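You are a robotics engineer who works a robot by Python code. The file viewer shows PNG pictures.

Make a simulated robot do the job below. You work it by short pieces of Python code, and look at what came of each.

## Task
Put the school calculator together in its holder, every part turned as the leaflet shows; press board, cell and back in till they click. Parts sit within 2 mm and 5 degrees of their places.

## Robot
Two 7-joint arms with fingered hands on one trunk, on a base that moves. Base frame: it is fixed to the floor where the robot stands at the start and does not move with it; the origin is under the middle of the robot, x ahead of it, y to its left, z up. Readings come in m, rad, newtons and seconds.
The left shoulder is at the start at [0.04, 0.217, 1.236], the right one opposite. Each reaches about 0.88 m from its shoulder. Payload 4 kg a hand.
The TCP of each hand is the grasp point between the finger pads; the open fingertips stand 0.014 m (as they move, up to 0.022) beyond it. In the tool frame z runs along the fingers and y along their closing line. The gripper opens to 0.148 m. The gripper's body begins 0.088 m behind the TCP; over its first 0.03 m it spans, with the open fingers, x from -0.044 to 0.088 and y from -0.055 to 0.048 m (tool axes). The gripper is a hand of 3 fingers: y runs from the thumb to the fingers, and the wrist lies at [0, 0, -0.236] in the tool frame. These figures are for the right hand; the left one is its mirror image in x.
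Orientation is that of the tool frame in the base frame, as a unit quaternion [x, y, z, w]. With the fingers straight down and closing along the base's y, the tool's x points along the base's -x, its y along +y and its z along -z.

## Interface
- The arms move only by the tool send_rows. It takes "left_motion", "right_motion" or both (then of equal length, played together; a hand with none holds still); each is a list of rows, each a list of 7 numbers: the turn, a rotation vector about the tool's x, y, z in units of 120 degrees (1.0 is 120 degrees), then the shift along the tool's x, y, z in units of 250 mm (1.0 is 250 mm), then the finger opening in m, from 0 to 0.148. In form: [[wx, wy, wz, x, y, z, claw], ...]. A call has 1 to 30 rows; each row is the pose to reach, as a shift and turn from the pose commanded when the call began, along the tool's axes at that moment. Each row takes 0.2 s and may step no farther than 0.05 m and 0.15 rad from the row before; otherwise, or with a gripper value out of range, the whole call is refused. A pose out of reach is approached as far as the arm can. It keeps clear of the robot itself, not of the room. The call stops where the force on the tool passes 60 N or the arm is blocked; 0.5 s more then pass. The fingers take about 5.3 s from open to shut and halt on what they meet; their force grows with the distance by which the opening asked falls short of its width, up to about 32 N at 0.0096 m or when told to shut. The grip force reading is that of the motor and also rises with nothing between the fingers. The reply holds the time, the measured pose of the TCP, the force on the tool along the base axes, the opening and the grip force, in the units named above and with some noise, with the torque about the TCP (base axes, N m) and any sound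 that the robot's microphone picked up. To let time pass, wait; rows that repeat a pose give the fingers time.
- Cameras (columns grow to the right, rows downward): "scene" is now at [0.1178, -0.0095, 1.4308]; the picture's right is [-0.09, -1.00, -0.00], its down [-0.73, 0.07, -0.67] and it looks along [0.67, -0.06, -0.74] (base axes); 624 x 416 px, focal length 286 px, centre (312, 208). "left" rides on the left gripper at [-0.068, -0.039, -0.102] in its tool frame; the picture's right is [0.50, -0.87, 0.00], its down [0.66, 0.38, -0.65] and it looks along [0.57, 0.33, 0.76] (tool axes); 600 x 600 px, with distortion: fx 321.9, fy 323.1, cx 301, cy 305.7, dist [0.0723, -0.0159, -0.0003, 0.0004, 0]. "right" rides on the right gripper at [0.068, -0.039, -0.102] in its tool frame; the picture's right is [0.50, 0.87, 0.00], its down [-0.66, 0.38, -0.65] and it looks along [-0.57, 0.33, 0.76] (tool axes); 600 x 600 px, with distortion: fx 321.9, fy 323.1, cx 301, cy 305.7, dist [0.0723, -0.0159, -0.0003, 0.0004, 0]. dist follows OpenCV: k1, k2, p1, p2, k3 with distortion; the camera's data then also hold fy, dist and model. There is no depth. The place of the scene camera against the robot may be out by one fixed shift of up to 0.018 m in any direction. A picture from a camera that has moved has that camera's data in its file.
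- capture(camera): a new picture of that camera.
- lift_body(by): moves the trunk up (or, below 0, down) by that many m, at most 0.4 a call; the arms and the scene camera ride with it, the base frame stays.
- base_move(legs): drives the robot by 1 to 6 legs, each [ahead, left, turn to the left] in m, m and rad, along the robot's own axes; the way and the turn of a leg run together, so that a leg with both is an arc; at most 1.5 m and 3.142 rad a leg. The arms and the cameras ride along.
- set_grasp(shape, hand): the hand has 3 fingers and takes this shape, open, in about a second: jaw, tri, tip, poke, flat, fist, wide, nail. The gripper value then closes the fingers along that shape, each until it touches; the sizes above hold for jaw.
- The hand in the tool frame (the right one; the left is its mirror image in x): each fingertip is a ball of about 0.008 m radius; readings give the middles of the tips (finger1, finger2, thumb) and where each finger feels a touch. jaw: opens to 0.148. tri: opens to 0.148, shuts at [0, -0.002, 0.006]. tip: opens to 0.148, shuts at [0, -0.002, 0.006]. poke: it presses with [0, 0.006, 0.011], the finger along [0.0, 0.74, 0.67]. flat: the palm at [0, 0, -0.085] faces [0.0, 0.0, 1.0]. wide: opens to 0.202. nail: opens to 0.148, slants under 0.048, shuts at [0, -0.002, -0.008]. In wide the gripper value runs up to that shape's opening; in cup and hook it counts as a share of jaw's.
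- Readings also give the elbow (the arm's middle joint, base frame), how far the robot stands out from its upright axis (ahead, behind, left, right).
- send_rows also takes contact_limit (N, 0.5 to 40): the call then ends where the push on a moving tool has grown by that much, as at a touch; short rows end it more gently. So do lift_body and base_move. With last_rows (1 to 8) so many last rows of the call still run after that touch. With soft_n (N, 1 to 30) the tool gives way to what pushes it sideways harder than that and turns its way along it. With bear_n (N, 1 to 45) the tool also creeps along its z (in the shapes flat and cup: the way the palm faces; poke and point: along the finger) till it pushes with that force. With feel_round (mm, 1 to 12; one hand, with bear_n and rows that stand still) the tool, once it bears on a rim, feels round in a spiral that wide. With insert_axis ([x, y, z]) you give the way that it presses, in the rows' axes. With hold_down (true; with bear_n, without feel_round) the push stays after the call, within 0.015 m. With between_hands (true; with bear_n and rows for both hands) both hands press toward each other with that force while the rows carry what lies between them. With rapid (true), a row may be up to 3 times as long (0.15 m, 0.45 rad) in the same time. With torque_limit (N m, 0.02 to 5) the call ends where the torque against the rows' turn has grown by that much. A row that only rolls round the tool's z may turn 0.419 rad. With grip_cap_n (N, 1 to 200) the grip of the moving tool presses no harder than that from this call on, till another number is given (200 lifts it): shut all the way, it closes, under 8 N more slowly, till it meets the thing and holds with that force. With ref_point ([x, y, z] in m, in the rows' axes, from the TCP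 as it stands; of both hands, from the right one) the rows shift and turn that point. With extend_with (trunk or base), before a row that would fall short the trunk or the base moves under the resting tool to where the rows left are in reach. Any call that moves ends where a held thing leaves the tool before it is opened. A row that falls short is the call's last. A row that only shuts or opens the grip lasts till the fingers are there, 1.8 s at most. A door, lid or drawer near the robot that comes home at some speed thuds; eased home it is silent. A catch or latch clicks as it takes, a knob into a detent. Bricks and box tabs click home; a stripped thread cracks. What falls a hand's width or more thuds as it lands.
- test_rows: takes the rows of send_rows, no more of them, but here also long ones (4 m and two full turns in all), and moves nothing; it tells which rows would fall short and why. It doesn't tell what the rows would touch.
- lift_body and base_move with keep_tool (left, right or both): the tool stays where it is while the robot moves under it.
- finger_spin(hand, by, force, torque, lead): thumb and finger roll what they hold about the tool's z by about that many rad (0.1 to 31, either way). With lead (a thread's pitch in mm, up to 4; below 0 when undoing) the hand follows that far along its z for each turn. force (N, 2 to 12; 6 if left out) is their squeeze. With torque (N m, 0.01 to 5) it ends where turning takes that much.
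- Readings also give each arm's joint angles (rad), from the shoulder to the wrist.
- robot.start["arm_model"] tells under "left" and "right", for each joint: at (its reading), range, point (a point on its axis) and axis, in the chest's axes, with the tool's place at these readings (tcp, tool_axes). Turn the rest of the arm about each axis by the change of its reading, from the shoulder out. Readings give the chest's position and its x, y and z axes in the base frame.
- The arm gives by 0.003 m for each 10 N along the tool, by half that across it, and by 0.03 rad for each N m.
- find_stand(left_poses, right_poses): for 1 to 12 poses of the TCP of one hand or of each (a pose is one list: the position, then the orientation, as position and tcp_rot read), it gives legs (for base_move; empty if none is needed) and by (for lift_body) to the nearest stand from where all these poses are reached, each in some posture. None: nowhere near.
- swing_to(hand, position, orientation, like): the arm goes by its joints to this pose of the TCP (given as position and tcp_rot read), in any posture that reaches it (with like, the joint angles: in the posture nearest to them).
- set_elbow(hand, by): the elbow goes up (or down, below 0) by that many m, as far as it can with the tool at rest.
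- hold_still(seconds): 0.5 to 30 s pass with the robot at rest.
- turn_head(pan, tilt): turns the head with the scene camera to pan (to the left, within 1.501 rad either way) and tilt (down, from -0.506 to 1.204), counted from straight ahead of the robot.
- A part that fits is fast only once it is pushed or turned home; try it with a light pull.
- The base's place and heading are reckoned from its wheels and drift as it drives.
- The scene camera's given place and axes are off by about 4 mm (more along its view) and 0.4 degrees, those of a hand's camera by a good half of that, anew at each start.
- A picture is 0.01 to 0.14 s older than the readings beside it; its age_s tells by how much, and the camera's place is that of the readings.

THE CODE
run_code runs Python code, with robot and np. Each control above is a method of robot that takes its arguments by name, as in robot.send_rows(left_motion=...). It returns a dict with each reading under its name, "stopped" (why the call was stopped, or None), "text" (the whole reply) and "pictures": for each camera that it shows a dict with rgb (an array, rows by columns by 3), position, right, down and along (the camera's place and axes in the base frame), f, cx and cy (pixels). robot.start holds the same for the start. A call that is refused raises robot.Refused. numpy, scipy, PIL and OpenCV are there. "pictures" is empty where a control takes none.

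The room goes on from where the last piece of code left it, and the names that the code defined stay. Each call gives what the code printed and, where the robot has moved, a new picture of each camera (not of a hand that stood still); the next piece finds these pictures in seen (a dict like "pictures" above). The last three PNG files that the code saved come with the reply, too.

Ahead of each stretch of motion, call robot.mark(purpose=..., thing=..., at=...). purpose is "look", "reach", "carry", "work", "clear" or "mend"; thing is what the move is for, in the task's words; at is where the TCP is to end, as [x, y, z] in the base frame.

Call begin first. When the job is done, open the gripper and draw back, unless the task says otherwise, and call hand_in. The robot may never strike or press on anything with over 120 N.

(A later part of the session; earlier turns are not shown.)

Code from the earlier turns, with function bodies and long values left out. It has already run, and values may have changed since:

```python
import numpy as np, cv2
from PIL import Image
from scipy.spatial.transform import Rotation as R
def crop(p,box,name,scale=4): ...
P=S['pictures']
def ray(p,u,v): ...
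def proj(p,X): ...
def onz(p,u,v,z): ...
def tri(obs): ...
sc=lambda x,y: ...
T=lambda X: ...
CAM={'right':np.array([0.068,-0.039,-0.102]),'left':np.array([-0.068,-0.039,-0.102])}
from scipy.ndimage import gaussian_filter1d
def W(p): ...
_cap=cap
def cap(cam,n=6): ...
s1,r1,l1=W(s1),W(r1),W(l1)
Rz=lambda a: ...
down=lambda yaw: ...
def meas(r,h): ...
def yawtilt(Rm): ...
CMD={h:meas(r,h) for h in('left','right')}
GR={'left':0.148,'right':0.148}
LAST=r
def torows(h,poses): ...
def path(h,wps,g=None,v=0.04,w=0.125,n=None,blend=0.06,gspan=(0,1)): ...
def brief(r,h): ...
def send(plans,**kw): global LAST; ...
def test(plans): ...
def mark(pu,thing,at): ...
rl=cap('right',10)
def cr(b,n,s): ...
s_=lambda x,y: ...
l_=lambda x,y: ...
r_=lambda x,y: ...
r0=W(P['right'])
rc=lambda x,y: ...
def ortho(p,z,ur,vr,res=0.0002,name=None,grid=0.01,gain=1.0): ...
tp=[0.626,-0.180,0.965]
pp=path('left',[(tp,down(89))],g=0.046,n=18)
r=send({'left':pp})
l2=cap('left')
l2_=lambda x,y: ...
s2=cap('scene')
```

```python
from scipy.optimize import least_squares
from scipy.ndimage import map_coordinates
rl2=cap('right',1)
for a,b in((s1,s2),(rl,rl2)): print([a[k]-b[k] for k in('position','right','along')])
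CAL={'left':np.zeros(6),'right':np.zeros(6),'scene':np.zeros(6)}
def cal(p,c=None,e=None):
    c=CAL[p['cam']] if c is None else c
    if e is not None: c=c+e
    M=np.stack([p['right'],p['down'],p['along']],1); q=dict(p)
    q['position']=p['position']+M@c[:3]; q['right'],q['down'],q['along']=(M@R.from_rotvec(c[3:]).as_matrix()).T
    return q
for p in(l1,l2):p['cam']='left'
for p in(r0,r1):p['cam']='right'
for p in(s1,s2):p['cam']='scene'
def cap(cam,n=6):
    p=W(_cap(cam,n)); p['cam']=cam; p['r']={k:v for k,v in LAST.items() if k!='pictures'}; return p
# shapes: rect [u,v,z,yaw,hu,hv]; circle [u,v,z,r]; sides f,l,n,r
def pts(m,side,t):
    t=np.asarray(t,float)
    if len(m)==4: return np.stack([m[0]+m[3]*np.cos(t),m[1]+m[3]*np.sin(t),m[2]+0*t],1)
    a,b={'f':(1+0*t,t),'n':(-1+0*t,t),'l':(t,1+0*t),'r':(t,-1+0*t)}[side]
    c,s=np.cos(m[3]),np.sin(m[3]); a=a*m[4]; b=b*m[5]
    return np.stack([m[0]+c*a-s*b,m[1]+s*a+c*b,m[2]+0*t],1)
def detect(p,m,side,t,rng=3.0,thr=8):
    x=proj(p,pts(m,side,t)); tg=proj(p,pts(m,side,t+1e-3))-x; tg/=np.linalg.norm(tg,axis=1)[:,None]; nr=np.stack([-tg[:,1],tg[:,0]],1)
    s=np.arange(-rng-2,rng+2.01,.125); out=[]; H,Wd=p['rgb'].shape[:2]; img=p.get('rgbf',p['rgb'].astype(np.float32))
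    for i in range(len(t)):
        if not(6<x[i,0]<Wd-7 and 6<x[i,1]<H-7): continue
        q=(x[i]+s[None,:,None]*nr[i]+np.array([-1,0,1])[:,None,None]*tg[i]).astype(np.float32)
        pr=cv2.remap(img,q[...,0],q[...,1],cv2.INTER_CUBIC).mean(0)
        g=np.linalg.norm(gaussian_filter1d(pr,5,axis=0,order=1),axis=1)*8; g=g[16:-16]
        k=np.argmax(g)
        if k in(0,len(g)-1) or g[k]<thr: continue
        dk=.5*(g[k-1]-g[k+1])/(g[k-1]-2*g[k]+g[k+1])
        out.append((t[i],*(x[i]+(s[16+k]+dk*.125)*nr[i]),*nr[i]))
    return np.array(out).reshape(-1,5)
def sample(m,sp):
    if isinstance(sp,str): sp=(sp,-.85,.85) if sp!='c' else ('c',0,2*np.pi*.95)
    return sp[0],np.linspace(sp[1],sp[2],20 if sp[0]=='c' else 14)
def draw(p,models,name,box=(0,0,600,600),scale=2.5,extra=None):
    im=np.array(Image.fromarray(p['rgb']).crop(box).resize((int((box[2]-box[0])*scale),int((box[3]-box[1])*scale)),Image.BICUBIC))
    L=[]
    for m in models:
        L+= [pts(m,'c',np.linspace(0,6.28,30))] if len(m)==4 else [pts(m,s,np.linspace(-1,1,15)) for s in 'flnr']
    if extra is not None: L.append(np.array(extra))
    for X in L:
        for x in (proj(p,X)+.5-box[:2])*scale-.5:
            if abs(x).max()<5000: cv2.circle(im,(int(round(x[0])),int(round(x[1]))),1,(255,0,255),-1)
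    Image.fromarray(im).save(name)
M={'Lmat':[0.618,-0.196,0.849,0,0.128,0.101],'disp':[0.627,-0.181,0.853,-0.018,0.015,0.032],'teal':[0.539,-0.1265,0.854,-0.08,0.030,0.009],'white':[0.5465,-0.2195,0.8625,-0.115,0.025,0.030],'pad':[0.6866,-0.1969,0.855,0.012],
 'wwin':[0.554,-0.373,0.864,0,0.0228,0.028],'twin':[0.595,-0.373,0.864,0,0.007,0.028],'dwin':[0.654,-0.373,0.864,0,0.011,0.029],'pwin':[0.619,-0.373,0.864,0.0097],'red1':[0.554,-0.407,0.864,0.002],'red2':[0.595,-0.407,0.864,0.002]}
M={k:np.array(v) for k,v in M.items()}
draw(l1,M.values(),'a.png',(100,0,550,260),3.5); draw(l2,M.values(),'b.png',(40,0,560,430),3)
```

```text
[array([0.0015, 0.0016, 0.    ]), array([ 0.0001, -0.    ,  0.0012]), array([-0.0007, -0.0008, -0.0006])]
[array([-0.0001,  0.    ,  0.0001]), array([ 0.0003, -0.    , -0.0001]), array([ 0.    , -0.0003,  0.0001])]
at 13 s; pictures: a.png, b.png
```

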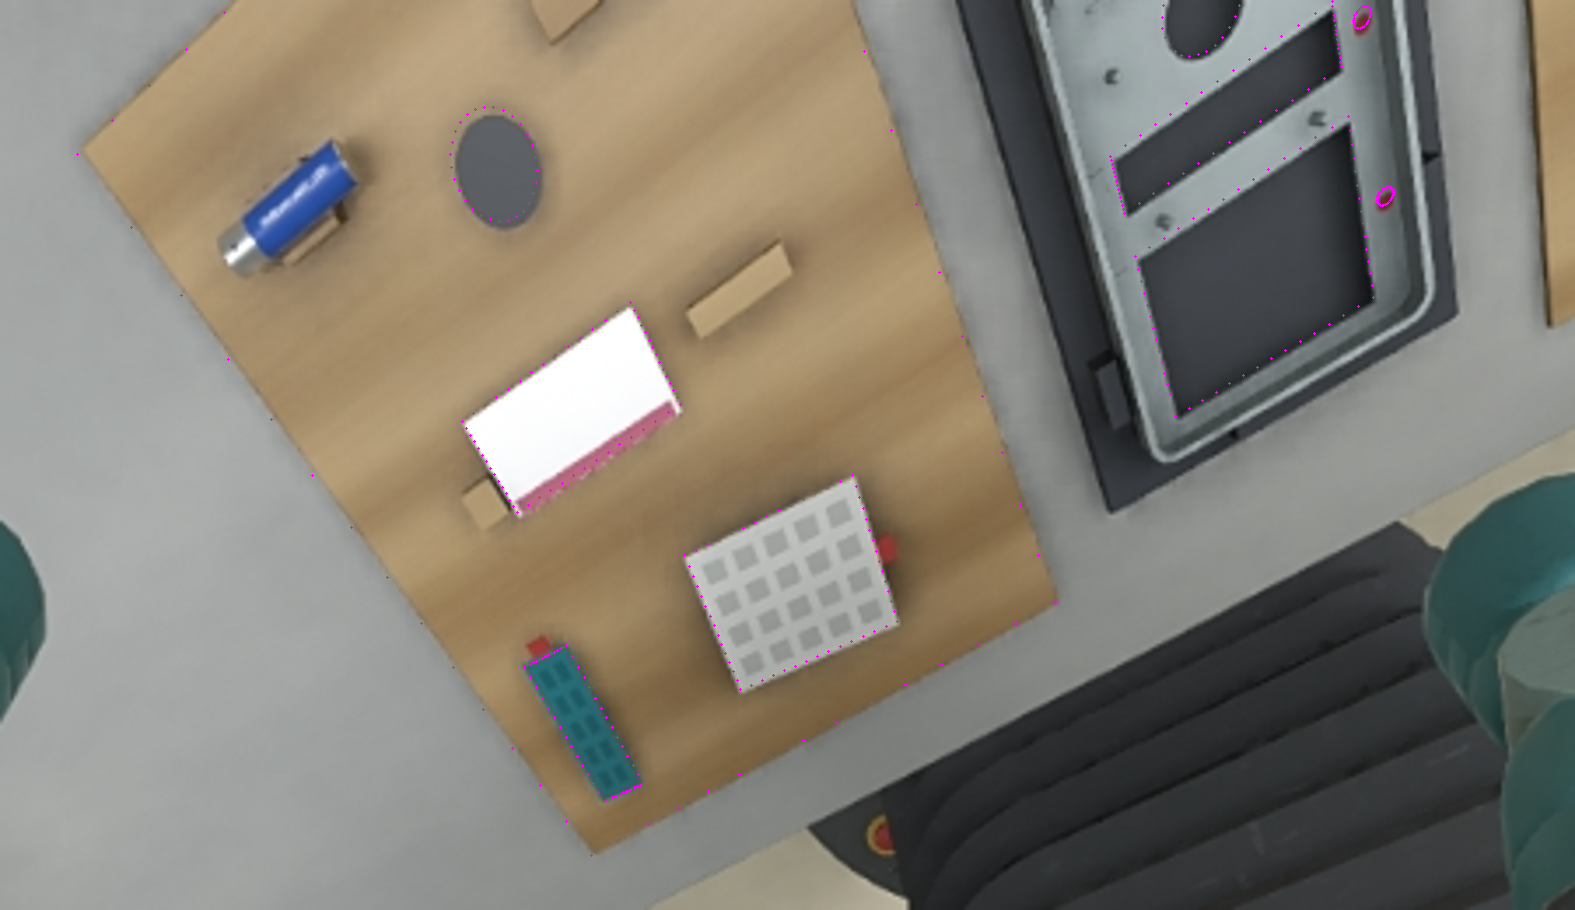

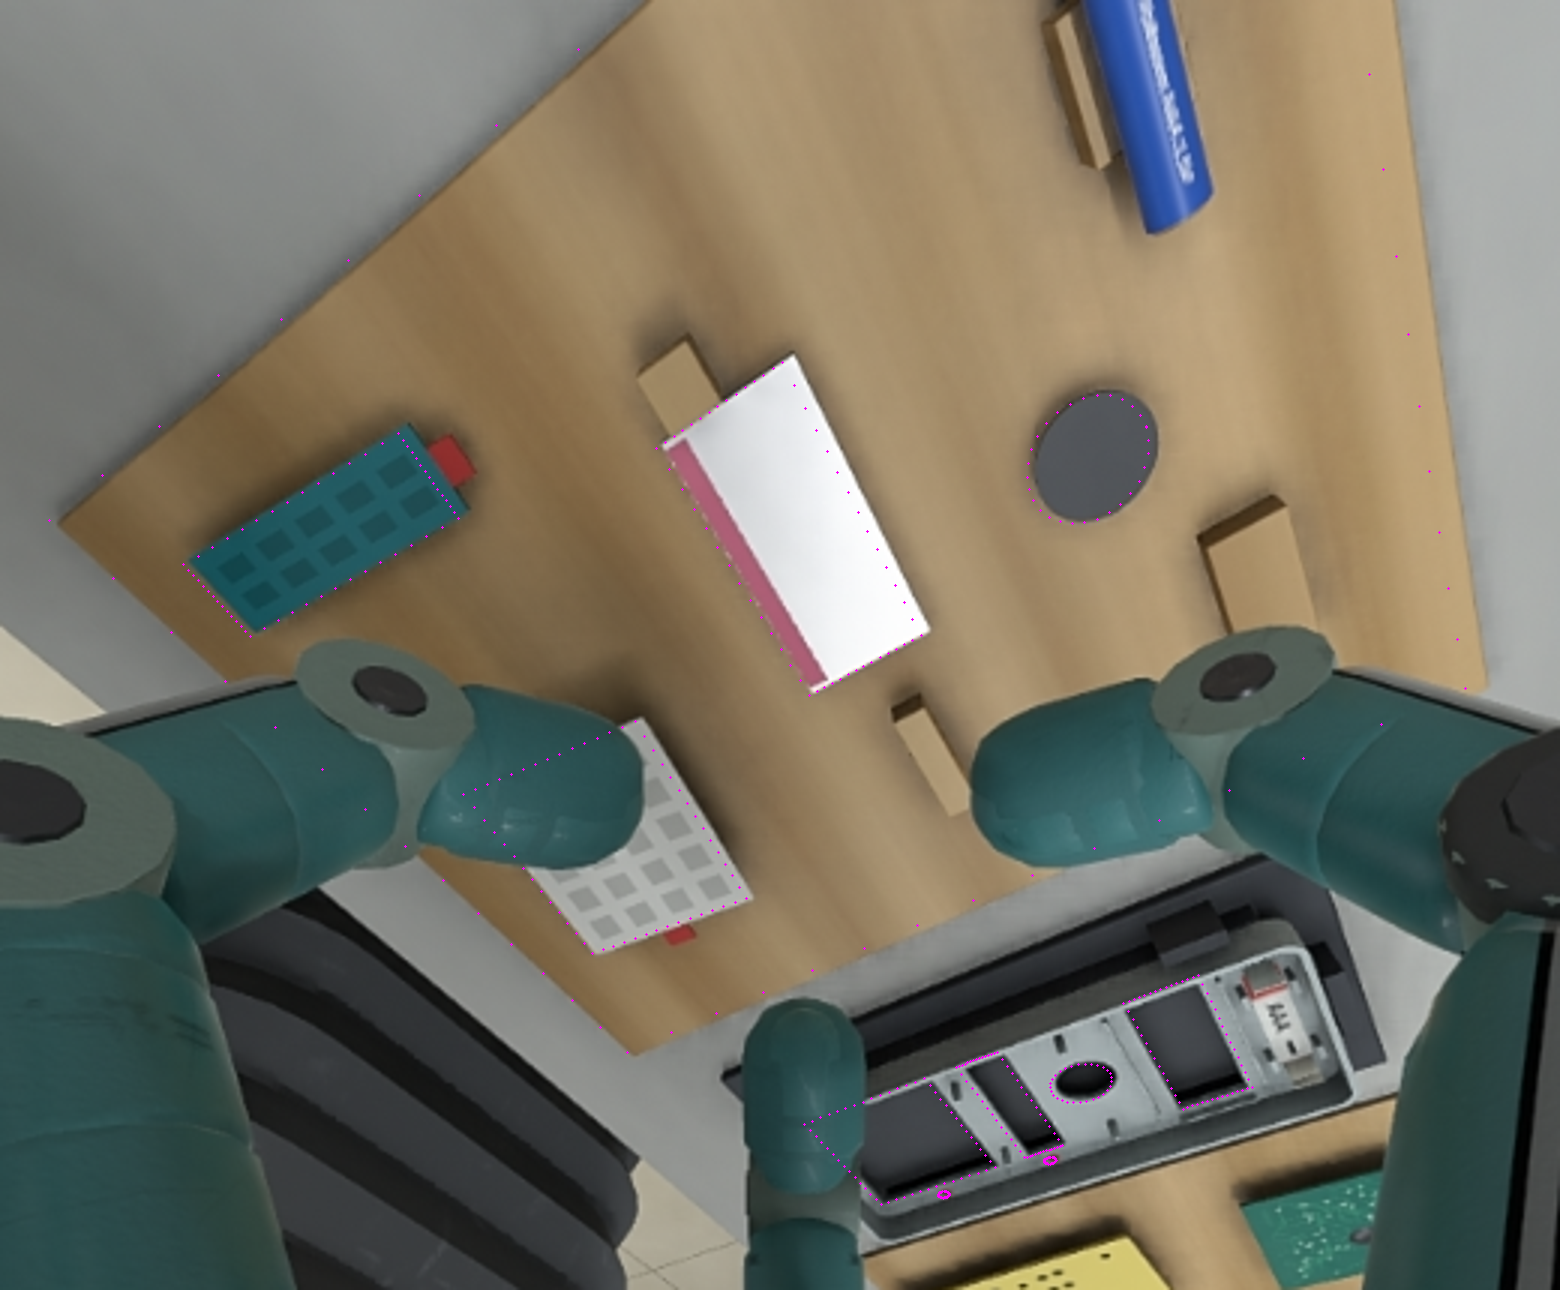

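```python
V={}  # name -> dict(p, obs{model:[sides]}, sig(pos,rot), e)
def addview(n,p,obs,sig=(0.0002,0.0007),e=None): V[n]=dict(p=p,obs=obs,sig=sig,e=np.zeros(6) if e is None else e,det=None)
def vp(n): return cal(V[n]['p'],e=V[n]['e'])
def redetect(n,rng):
    v=V[n]; p=vp(n); v['det']=[]
    for k,sides in v['obs'].items():
        for sp in sides:
            side,t=sample(M[k],sp); d=detect(p,M[k],side,t,rng)
            if len(d): v['det'].append((k,side,d))
M0={}; TIES=[]; PRI={}
def ba(views=None,free_cal=True,verbose=True,only=None):
    views=list(V) if views is None else views
    mk=sorted({k for n in views for k in V[n]['obs'] if only is None or k in only}); cams=sorted({V[n]['p']['cam'] for n in views}) if free_cal else []
    for k in mk: M0.setdefault(k,M[k].copy())
    sl={};x0=[]
    for key,val in [(('m',k),M[k]) for k in mk]+[(('c',c),CAL[c]) for c in cams]+[(('v',n),V[n]['e']) for n in views]:
        sl[key]=slice(len(x0),len(x0)+len(val)); x0+=list(val)
    def un(x):
        for k in mk: M[k]=x[sl['m',k]].copy()
        for c in cams: CAL[c]=x[sl['c',c]].copy()
        for n in views: V[n]['e']=x[sl['v',n]].copy()
    def vres(n):
        p=vp(n); dd=V[n]['det']
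        X=np.concatenate([pts(M[k],s,d[:,0]) for k,s,d in dd]); d=np.concatenate([d for _,_,d in dd])
        return ((proj(p,X)-d[:,1:3])*d[:,3:5]).sum(1)
    def f(x):
        un(x); o=[]
        for n in views:
            e=vres(n); o.append(np.sign(e)*np.sqrt(np.log1p((e/.5)**2))*.5/0.7)
            o.append(V[n]['e']/np.repeat(V[n]['sig'],3))
        for c in cams: o.append(CAL[c]/np.repeat((0.012,0.007) if c=='scene' else (0.0018,0.004),3))
        for k in mk:
            o.append((M[k]-M0[k])/np.array([.01,.01,.01,.1,.005,.005] if len(M[k])==6 else [.01,.01,.01,.005]))
            for i,val,sg in PRI.get(k,[]): o.append([(M[k][i]-val)/sg])
        for a,i,b,j,off,sg in TIES:
            if a in M and b in M and (a in mk or b in mk): o.append([(M[a][i]-M[b][j]-off)/sg])
        return np.concatenate(o)
    s=least_squares(f,np.array(x0),x_scale=1e-3,max_nfev=25); un(s.x)
    sd=np.sqrt(np.diag(np.linalg.inv(s.jac.T@s.jac)))
    if verbose:
        for k in mk: print(k,np.round(M[k]*1000,1),'+-',np.round(sd[sl['m',k]]*1000,1))
        for c in cams: print(c,np.round(CAL[c]*1000,2),'+-',np.round(sd[sl['c',c]]*1000,1))
        for n in views: e=vres(n); print(n,len(e),'med',np.round(np.median(abs(e)),2),'out',int((abs(e)>1).sum()),np.round(V[n]['e']*1000,1))
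M['Lmat']=np.array([0.6195,-0.196,0.849,0,0.129,0.100])
addview('l1',l1,{'Lmat':['l','n',('r',-.95,.2),('f',.5,.95)],'disp':['f','l','r','n'],'teal':['l','r','n'],'white':['f','l','n',('r',.3,.9),('r',-.9,-.3)],'pad':['c'],'wwin':['f','l','n','r'],'twin':['f','l','n','r'],'red1':['c'],'red2':['c']},sig=(0.001,0.0015))
addview('l2',l2,{'Lmat':[('l',-.95,.2),('n',.55,.95),('n',-.95,-.3),('r',-.95,.2),('f',-.9,.2)],'disp':['f','l','r','n'],'teal':['l','r','n'],'white':['f',('n',-.9,-.2),('r',.3,.9),('r',-.9,-.3)],'pad':['c'],'wwin':[('f',-.9,.7)],'twin':[('f',-.9,.7)],'red1':['c'],'red2':['c']})
for k in('twin','dwin','pwin','red1','red2'): TIES.append((k,2,'wwin',2,0,0.0001))
for k in('twin','dwin','pwin'): TIES.append((k,1,'wwin',1,0,0.0004))
for k in('twin','dwin'): TIES.append((k,3,'wwin',3,0,0.0005))
TIES+=[('red1',0,'wwin',0,0,0.0002),('red2',0,'twin',0,0,0.0002)]
V['l2']['obs']['dwin']=[('f',-.8,.7),('n',-.8,.7),'r']; V['l2']['obs']['pwin']=[('c',0,np.pi)]; V['l1']['obs']['pwin']=[('c',1.2,4)]
for rng in(6,3,1.5):
    for n in V: redetect(n,rng)
    ba(verbose=rng<2)
_=ortho(vp('l2'),M['wwin'][2],(0.52,0.72),(-0.43,-0.32),0.00015,'a.png',gain=1.3)
```

```text
Lmat [ 619.3 -195.9  853.1   -0.2  127.2   99.8] +- [0.8 0.8 1.8 3.3 0.6 0.5]
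disp [ 627.2 -179.3  855.5  -17.7   15.6   31.6] +- [0.8 0.8 1.8 5.1 0.1 0.2]
dwin [ 651.2 -371.4  863.8   -0.7   10.9   28.9] +- [1.  1.2 1.8 5.1 0.1 0.7]
pad [ 686.  -195.6  856.8   12.1] +- [0.9 0.8 1.8 0.1]
pwin [ 619.  -371.5  863.8    9.5] +- [1.  1.2 1.8 0.2]
red1 [ 553.8 -399.2  863.8    0. ] +- [1.1 1.3 1.8 0.2]
red2 [ 594.9 -399.3  863.8    0. ] +- [1.  1.3 1.8 0.1]
teal [ 541.  -125.4  857.3  -76.3   29.5    9.1] +- [4.5 0.9 1.8 5.2 4.5 0.1]
twin [ 594.9 -371.4  863.8   -0.7    6.9   27.9] +- [1.  1.2 1.8 5.1 0.1 0.2]
white [ 547.9 -217.6  865.5 -118.4   25.3   30.2] +- [0.8 0.8 1.7 5.4 0.2 0.2]
wwin [ 553.9 -371.4  863.8   -0.7   22.8   27.9] +- [1.  1.2 1.8 5.1 0.2 0.2]
left [-2.15 -0.16  0.44 -0.47  0.6  -0.17] +- [0.9 1.3 1.4 1.9 2.3 2.6]
l1 404 med 0.07 out 3 [-0.3 -0.1 -0.7  0.3 -0.5  0.7]
l2 370 med 0.06 out 3 [-0.   0.   0.  -0.1  0.1 -0.2]
at 13 s; pictures: a.png
```

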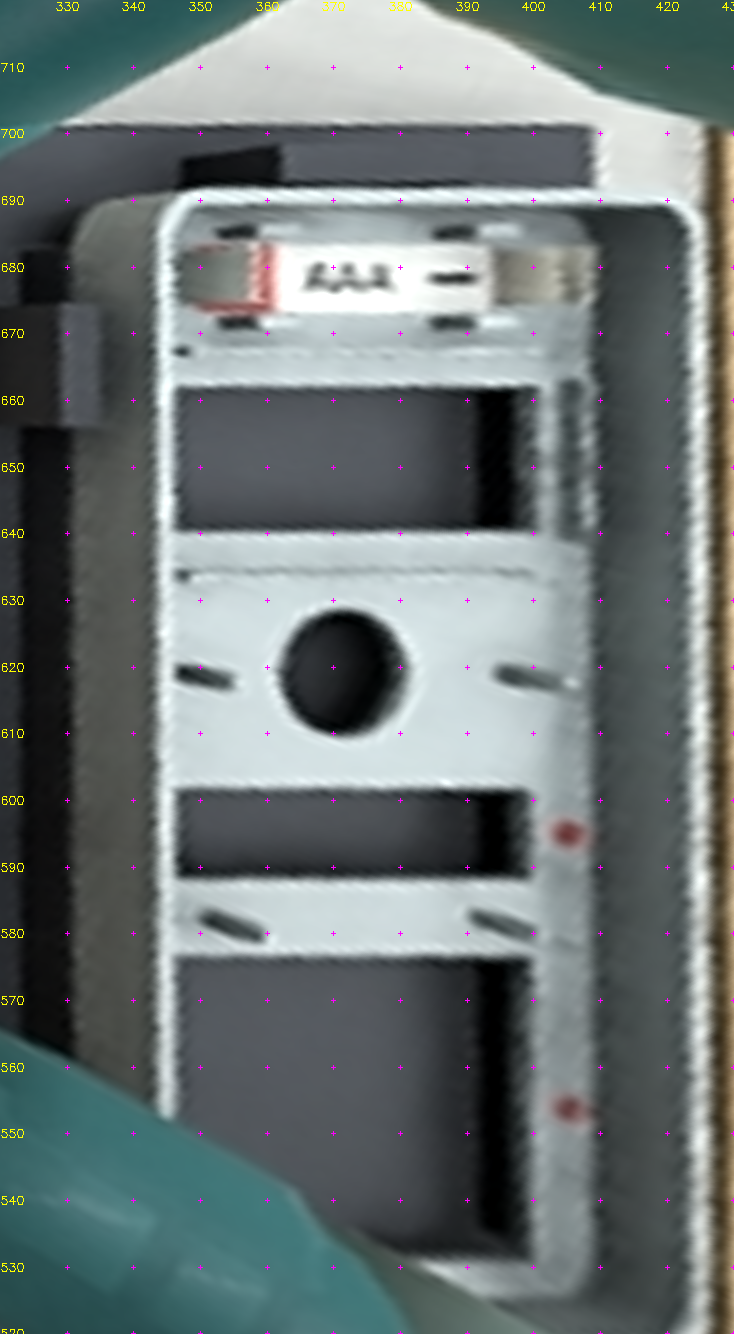

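```python
for k,u in(('red1',.5538),('red2',.5949)): M[k]=np.array([u,-.4052,.8638,.002]); M0[k]=M[k].copy()
for n in V: V[n]['obs']['teal']+= [('f',.6,.85),('f',-.85,-.6)]
M['teal'][0]=.5415; M['teal'][4]=.030
for n in V: redetect(n,1.5)
ba()
def ball(p,c,rad=0.008):
    d=c-p['position']; L=np.linalg.norm(d); d/=L; a=np.cross(d,[0,0,1]); a/=np.linalg.norm(a); b=np.cross(d,a)
    return [c+rad*L/np.sqrt(L*L-rad*rad)*(np.cos(t)*a+np.sin(t)*b) for t in np.linspace(0,6.28,40)]
# tool pose from the (noise-free) camera pose
def camrot(h):
    s=-1 if h=='right' else 1
    al=np.array([s*0.866025*0.654,0.5*0.654,0.7565]); al/=np.linalg.norm(al); ri=np.array([0.5,-s*0.866025,0]); return np.stack([ri,np.cross(al,ri),al],1)
CAM={'right':np.array([0.068,-0.0393,-0.102]),'left':np.array([-0.068,-0.0393,-0.102])}
def toolof(p):
    Rm=np.stack([p['right'],p['down'],p['along']],1)@camrot(p['cam']).T; return p['position']-Rm@CAM[p['cam']],Rm
tp_,tR=toolof(l2); print(tp_,yawtilt(tR),toolof(l1)[0],yawtilt(toolof(l1)[1]),CMD['left'][0])
rr=0.0311
tips=[[-.866*rr,.5*rr,-.008],[.866*rr,.5*rr,-.008],[0,-rr,-.008]]
draw(vp('l2'),[],'a.png',(120,190,500,430),4,extra=sum([ball(vp('l2'),tp_+tR@np.array(t)) for t in tips],[]))
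```

```text
Lmat [ 619.3 -195.8  853.4   -0.9  127.1   99.6] +- [0.8 0.8 1.8 3.2 0.6 0.5]
disp [ 627.3 -179.1  856.   -18.4   15.6   31.5] +- [0.8 0.8 1.8 5.1 0.1 0.2]
dwin [ 651.  -370.9  864.2   -1.    10.9   28.6] +- [1.  1.2 1.8 5.  0.1 0.7]
pad [ 685.9 -195.4  857.2   12.1] +- [0.9 0.8 1.8 0.1]
pwin [ 619.  -371.   864.2    9.5] +- [1.  1.2 1.8 0.2]
red1 [ 553.9 -404.5  864.2    1.8] +- [1.1 1.3 1.8 0.1]
red2 [ 594.9 -404.5  864.2    1.8] +- [1.  1.3 1.8 0.2]
teal [ 541.9 -125.3  858.   -77.6   30.     9.1] +- [0.9 0.9 1.8 4.9 0.2 0.1]
twin [ 594.9 -371.   864.2   -1.     6.9   27.8] +- [1.  1.1 1.8 5.  0.1 0.2]
white [ 548.  -217.4  865.7 -118.4   25.3   30.2] +- [0.8 0.8 1.7 5.3 0.2 0.2]
wwin [ 554.  -370.9  864.2   -1.    22.8   27.8] +- [1.  1.2 1.8 5.  0.2 0.2]
left [-1.93 -0.26  0.56 -0.75 -0.47 -0.19] +- [0.9 1.3 1.4 1.9 2.3 2.5]
l1 429 med 0.07 out 3 [-0.3 -0.  -0.6  0.2 -0.2  0.2]
l2 393 med 0.07 out 10 [-0.  -0.   0.  -0.1  0.  -0. ]
[ 0.6251 -0.1793  0.9668] (np.float64(88.53629264853977), array([0.2062, 0.0933])) [ 0.61   -0.2211  1.1694] (np.float64(-0.2818444626104045), array([0.1054, 0.1797])) [ 0.626 -0.18   0.965]
at 13 s; pictures: a.png
```

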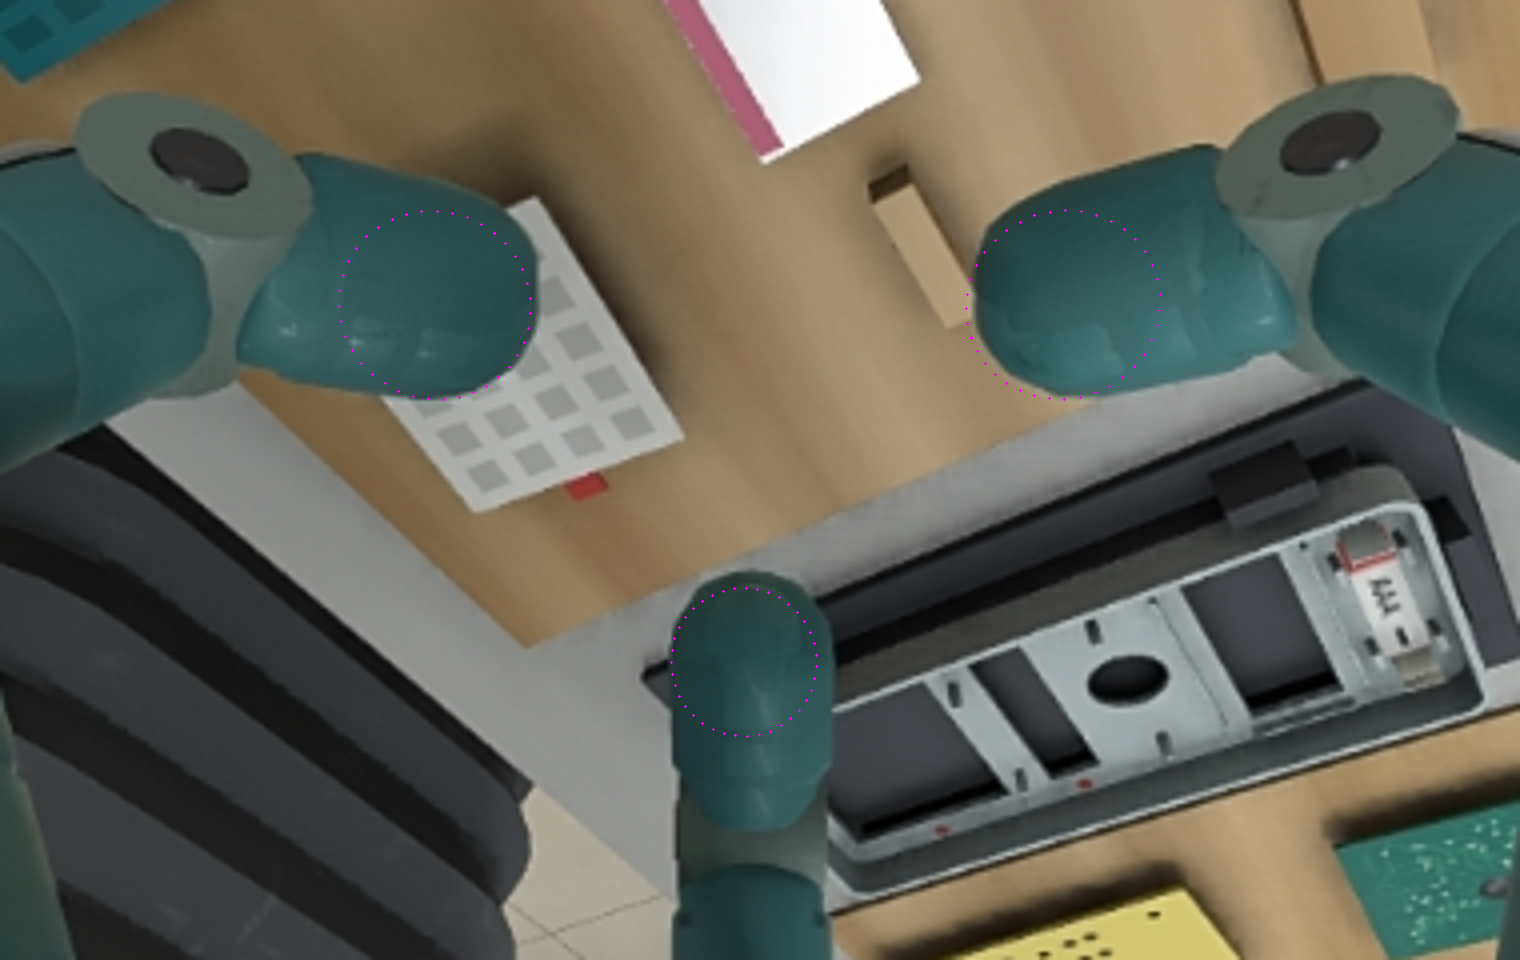

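```python
def sync(h,n=6):
    p=cap(h,n); CMD[h]=toolof(p); y,t=yawtilt(CMD[h][1]); print('tool',np.round(CMD[h][0]*1000,1),round(y,2),np.round(t,2)); return p
CMD['left']=toolof(l2)
tp=[0.6190,-0.1790,0.866]
mark('reach','display',[0.619,-0.179,0.853])
r=send({'left':path('left',[(tp,down(88.95))],g=0.053,n=6)})
l3=sync('left')
draw(vp('l2') if 0 else cal(l3),[M[k] for k in('disp','white','pad','Lmat')],'a.png',(0,0,600,450),2.7)
```

```text
t=14.3 stop=None left p=[ 0.6197 -0.1805  0.8675] yaw=89.22 tilt=[-0.2922 -0.3714] F=[-0.4858  0.1184 -0.5   ] Tq=[-0.0147  0.0242  0.01  ] w=0.0515 gf=0.0
   tips [[-0.0301, 0.017, -0.0059], [0.0294, 0.0165, -0.0058], [-0.0005, -0.0335, -0.0059]] q [1.283, 0.653, -1.611, 1.911, -2.396, 1.728, 0.738]
   extra {"left joints allow a turn about the tool's z of": [4.189, -2.618]}
    []
tool [ 620.1 -179.6  866.1] 88.99 [-0.32 -0.26]
at 14 s; pictures: scene, left, a.png
```

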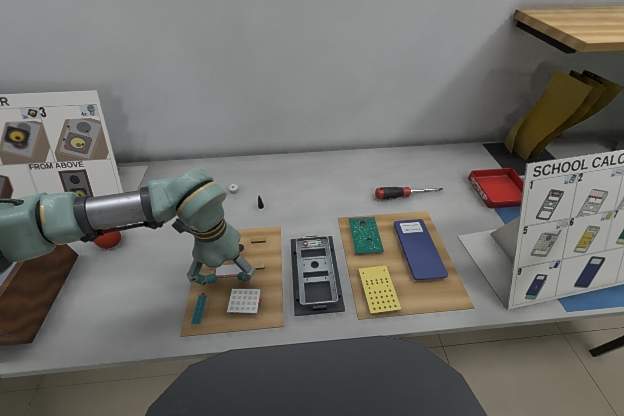

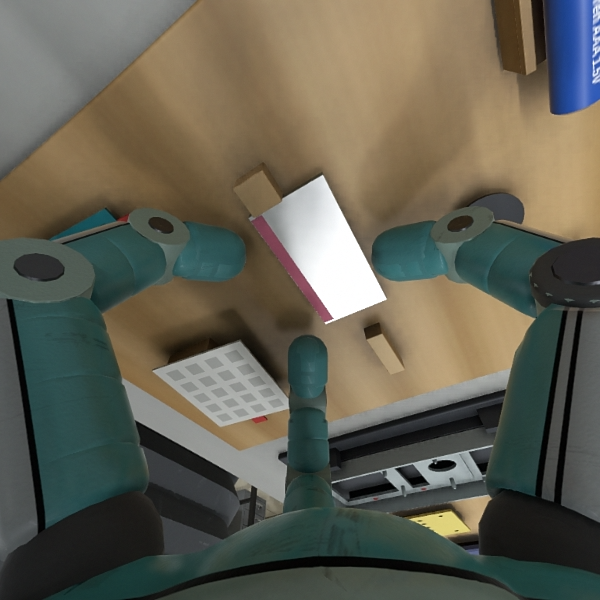

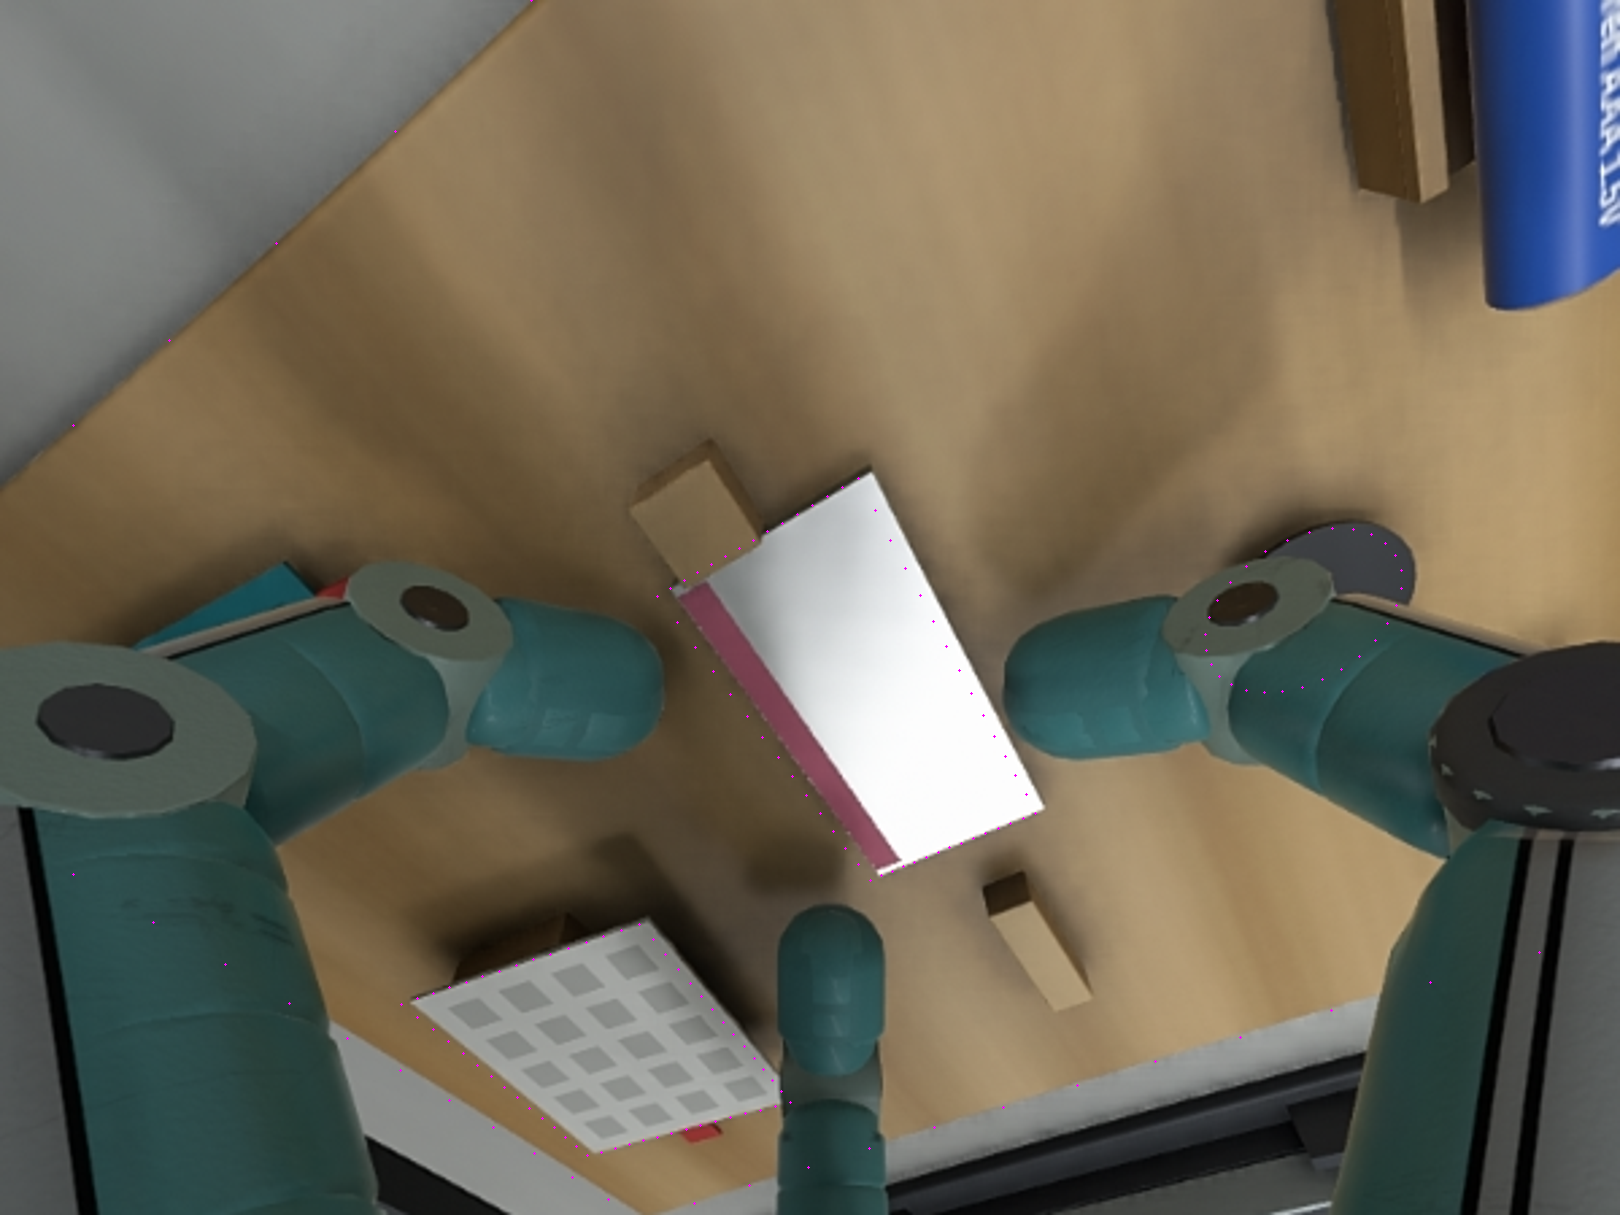

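```python
l3b=sync('left'); print(l3['age_s'],l3b['age_s'],l3b['position']-l3['position'])
def shift(a,b,box):
    A=a['rgbf'][box[1]:box[3],box[0]:box[2]].mean(2);B=b['rgbf'][box[1]:box[3],box[0]:box[2]].mean(2)
    return cv2.findTransformECC(A,B,np.eye(2,3,dtype=np.float32),cv2.MOTION_TRANSLATION)[1][:,2]
print(shift(l3,l3b,(250,160,370,330)))
s3=cap('scene'); print(s1['position'],s2['position'],s3['position'],s1['along'],s2['along'],s3['along'])
print(shift(s1,s2,(290,200,480,330)),proj(s2,[.6,-.5,.85])-proj(s1,[.6,-.5,.85]),shift(s2,s3,(290,200,480,330)),proj(s3,[.6,-.5,.85])-proj(s2,[.6,-.5,.85]))
addview('l3',l3b,{'Lmat':[('l',-.45,.25),('r',-.2,.2),('r',-.95,-.65),('n',-.95,-.1)],'disp':['f',('l',.3,.9),'r','n'],'white':[('f',-.6,.9),'n','l',('r',-.9,-.3)],'pad':[('c',.2,1.8)]},sig=(0.001,0.002))
for rng in(8,3,1.5): redetect('l3',rng); ba(verbose=rng<2)
```

```text
tool [ 620.1 -179.6  866.1] 88.99 [-0.32 -0.26]
0.021 0.021 [0. 0. 0.]
[-0.0195 -0.0144]
[ 0.2905 -0.3449  1.4309] [ 0.289  -0.3465  1.4309] [ 0.2889 -0.3463  1.431 ] [ 0.6721 -0.0643 -0.7377] [ 0.6728 -0.0636 -0.7371] [ 0.6729 -0.0636 -0.737 ]
[-0.5524 -0.3279] [[-0.5273 -0.3037]] [ 0.0298 -0.0517] [[0.025  0.0327]]
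Lmat [ 619.3 -195.9  853.    -0.5  127.2   99.7] +- [0.8 0.8 1.7 3.1 0.6 0.4]
disp [ 627.3 -179.2  855.9  -18.6   15.5   31.5] +- [0.8 0.8 1.7 4.  0.1 0.2]
dwin [ 651.  -371.1  864.    -1.1   10.9   28.7] +- [1.  1.2 1.7 5.  0.1 0.7]
pad [ 685.9 -195.4  857.6   12. ] +- [0.8 0.8 1.7 0.1]
pwin [ 618.9 -371.1  864.     9.5] +- [1.  1.1 1.7 0.2]
red1 [ 553.9 -404.7  864.1    1.8] +- [1.  1.2 1.7 0.1]
red2 [ 594.9 -404.7  864.     1.9] +- [1.  1.2 1.7 0.2]
teal [ 542.  -125.4  858.   -77.7   30.     9.1] +- [0.9 0.8 1.8 4.9 0.2 0.1]
twin [ 594.9 -371.1  864.    -1.1    6.9   27.9] +- [1.  1.1 1.7 5.  0.1 0.2]
white [ 548.  -217.4  865.7 -117.7   25.2   30.2] +- [0.8 0.8 1.7 4.5 0.1 0.2]
wwin [ 553.9 -371.1  864.    -1.1   22.8   27.9] +- [1.  1.1 1.7 5.  0.2 0.2]
left [-2.19 -0.01  0.69  0.12  0.37  0.54] +- [0.8 1.2 1.4 1.5 2.2 2.4]
l1 429 med 0.07 out 3 [-0.4  0.1 -0.6  0.2 -0.4  0.1]
l2 393 med 0.06 out 11 [ 0.  -0.   0.  -0.   0.1 -0. ]
l3 183 med 0.06 out 7 [-1.4  0.6  0.2 -0.1  0.3  0.1]
at 14 s; pictures: none, as the robot has not moved
```

```python
for n in V: V[n]['sig']=(0.0009,0.002)
def truetool(n):
    p=V[n]['p']; q=cal(p,c=np.zeros(6),e=V[n]['e']); t=toolof(q); y,tl=yawtilt(t[1]); print('true tool',np.round(t[0]*1000,1),round(y,2),np.round(tl,2)); return t
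CMD['left']=truetool('l3')
Rg=down(88.95)
r=send({'left':[(np.array([0.6190,-0.1791,z]),Rg,0.053) for z in (0.862,0.859,0.8575,0.856,0.855,0.854,0.853,0.852,0.851,0.850)]},contact_limit=2.5)
l4=sync('left'); crop(l4,(120,130,500,430),'a.png',4)
```

```text
true tool [ 618.6 -179.4  866.3] 89.0 [-0.33 -0.27]
t=16.2 stop=stopped in row 7 (left hand): the force on the tool changed by as much as was asked; the commanded pose now lies on the row's line, as far along as the tool got left p=[ 0.6203 -0.1804  0.8567] yaw=89.13 tilt=[0.2513 0.0495] F=[0.0424 1.0189 2.3   ] Tq=[0.0047 0.0194 0.01  ] w=0.0526 gf=0.1
   tips [[-0.0297, 0.0162, -0.0048], [0.0305, 0.0169, -0.0049], [-0.0005, -0.0335, -0.0059]] q [1.269, 0.644, -1.621, 1.885, -2.402, 1.719, 0.731]
   extra {'left_touch': [[-0.0278, 0.0147, 0.004], [0.0268, 0.0143, 0.0042], [0.0009, -0.0307, 0.0043]], "left joints allow a turn about the tool's z of": [4.189, -2.618], 'stopped in row 7 (left hand)': "the force on the tool changed by as much as was asked; the commanded pose now lies on the row's line, as far along as the tool got"}
    []
tool [ 619.3 -179.2  856.2] 89.08 [0.18 0.11]
at 16 s; pictures: scene, left, a.png
```

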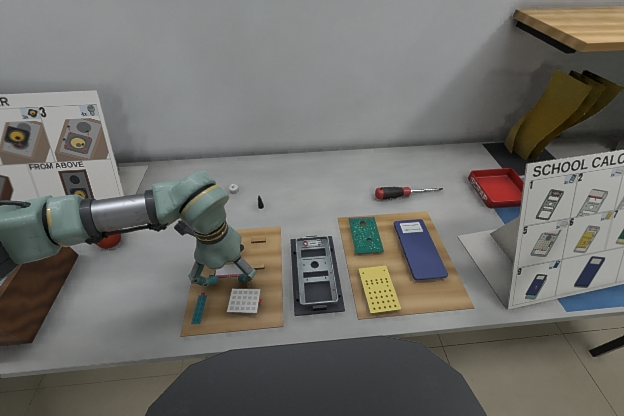

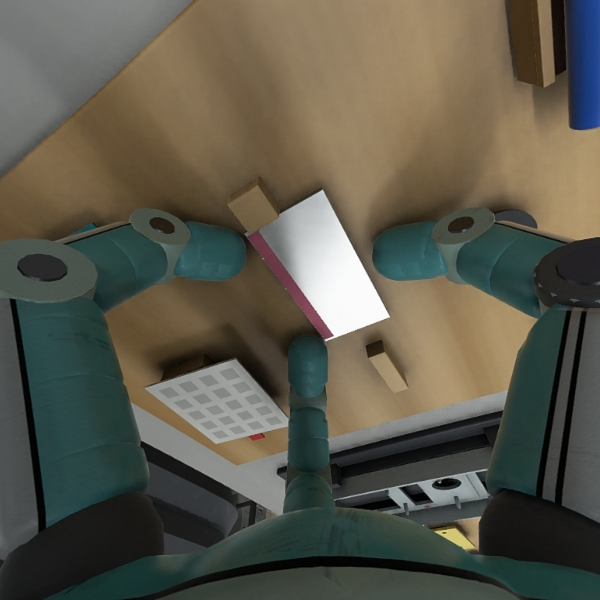

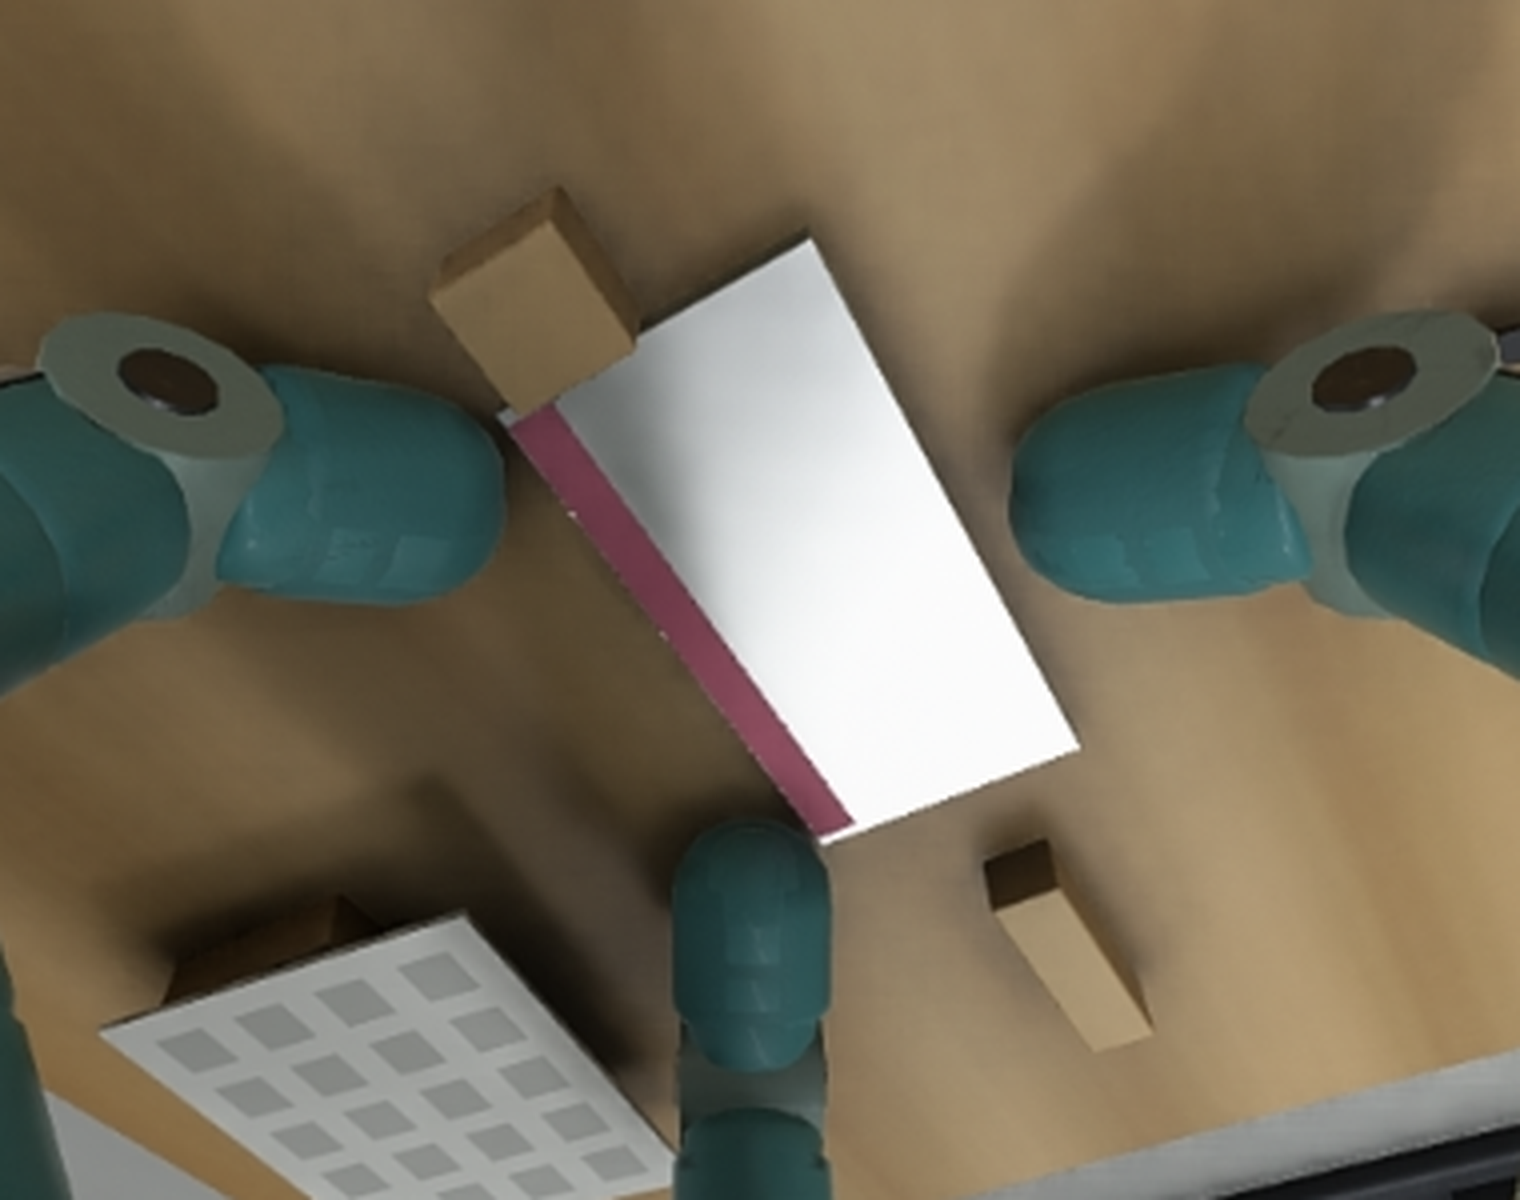

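```python
def rel(h,d,g=None): return (CMD[h][0]+np.array(d,float),CMD[h][1],GR[h] if g is None else g)
r=send({'left':[rel('left',[0,0,-0.0015],0.049),rel('left',[0,0,-0.003],0.045)]},grip_cap_n=5)
r=send({'left':[rel('left',[0,0,0])]*2+[rel('left',[0,0,0],0.0)]*3},grip_cap_n=5,bear_n=3)
l5=sync('left'); crop(l5,(120,130,500,430),'a.png',4)
```

```text
t=17.1 stop=None left p=[ 0.62   -0.1803  0.8533] yaw=89.13 tilt=[0.2718 0.2102] F=[-0.2205  0.3625  1.5   ] Tq=[-0.0216 -0.0462  0.01  ] w=0.0419 gf=0.1
   tips [[-0.026, 0.0148, -0.0091], [0.0251, 0.0145, -0.0078], [0.0006, -0.0299, -0.0079]] q [1.264, 0.642, -1.623, 1.881, -2.405, 1.714, 0.733]
   extra {'left_touch': [None, None, [0.0014, -0.0273, 0.0002]], "left joints allow a turn about the tool's z of": [4.189, -2.618]}
    []
t=19.1 stop=None left p=[ 0.6199 -0.1805  0.853 ] yaw=89.22 tilt=[0.2514 0.0498] F=[0.7748 0.2229 3.    ] Tq=[-0.0213 -0.0874  0.01  ] w=0.0374 gf=5.0
   tips [[-0.0192, 0.014, -0.0085], [0.021, 0.0142, -0.0092], [0.0007, -0.0285, -0.0077]] q [1.262, 0.642, -1.621, 1.883, -2.409, 1.712, 0.735]
   extra {'left_mean force': [-0.45, 0.22, 2.73], 'left_touch': [[-0.0184, 0.0074, -0.0008], [0.0195, 0.0075, -0.0012], [-0.0013, -0.0241, -0.0015]], 'right_mean force': [0.08, 0.07, -0.03], "left joints allow a turn about the tool's z of": [4.189, -2.618]}
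    []
tool [ 619.5 -178.8  853. ] 89.19 [0.19 0.01]
at 19 s; pictures: scene, left, a.png
```

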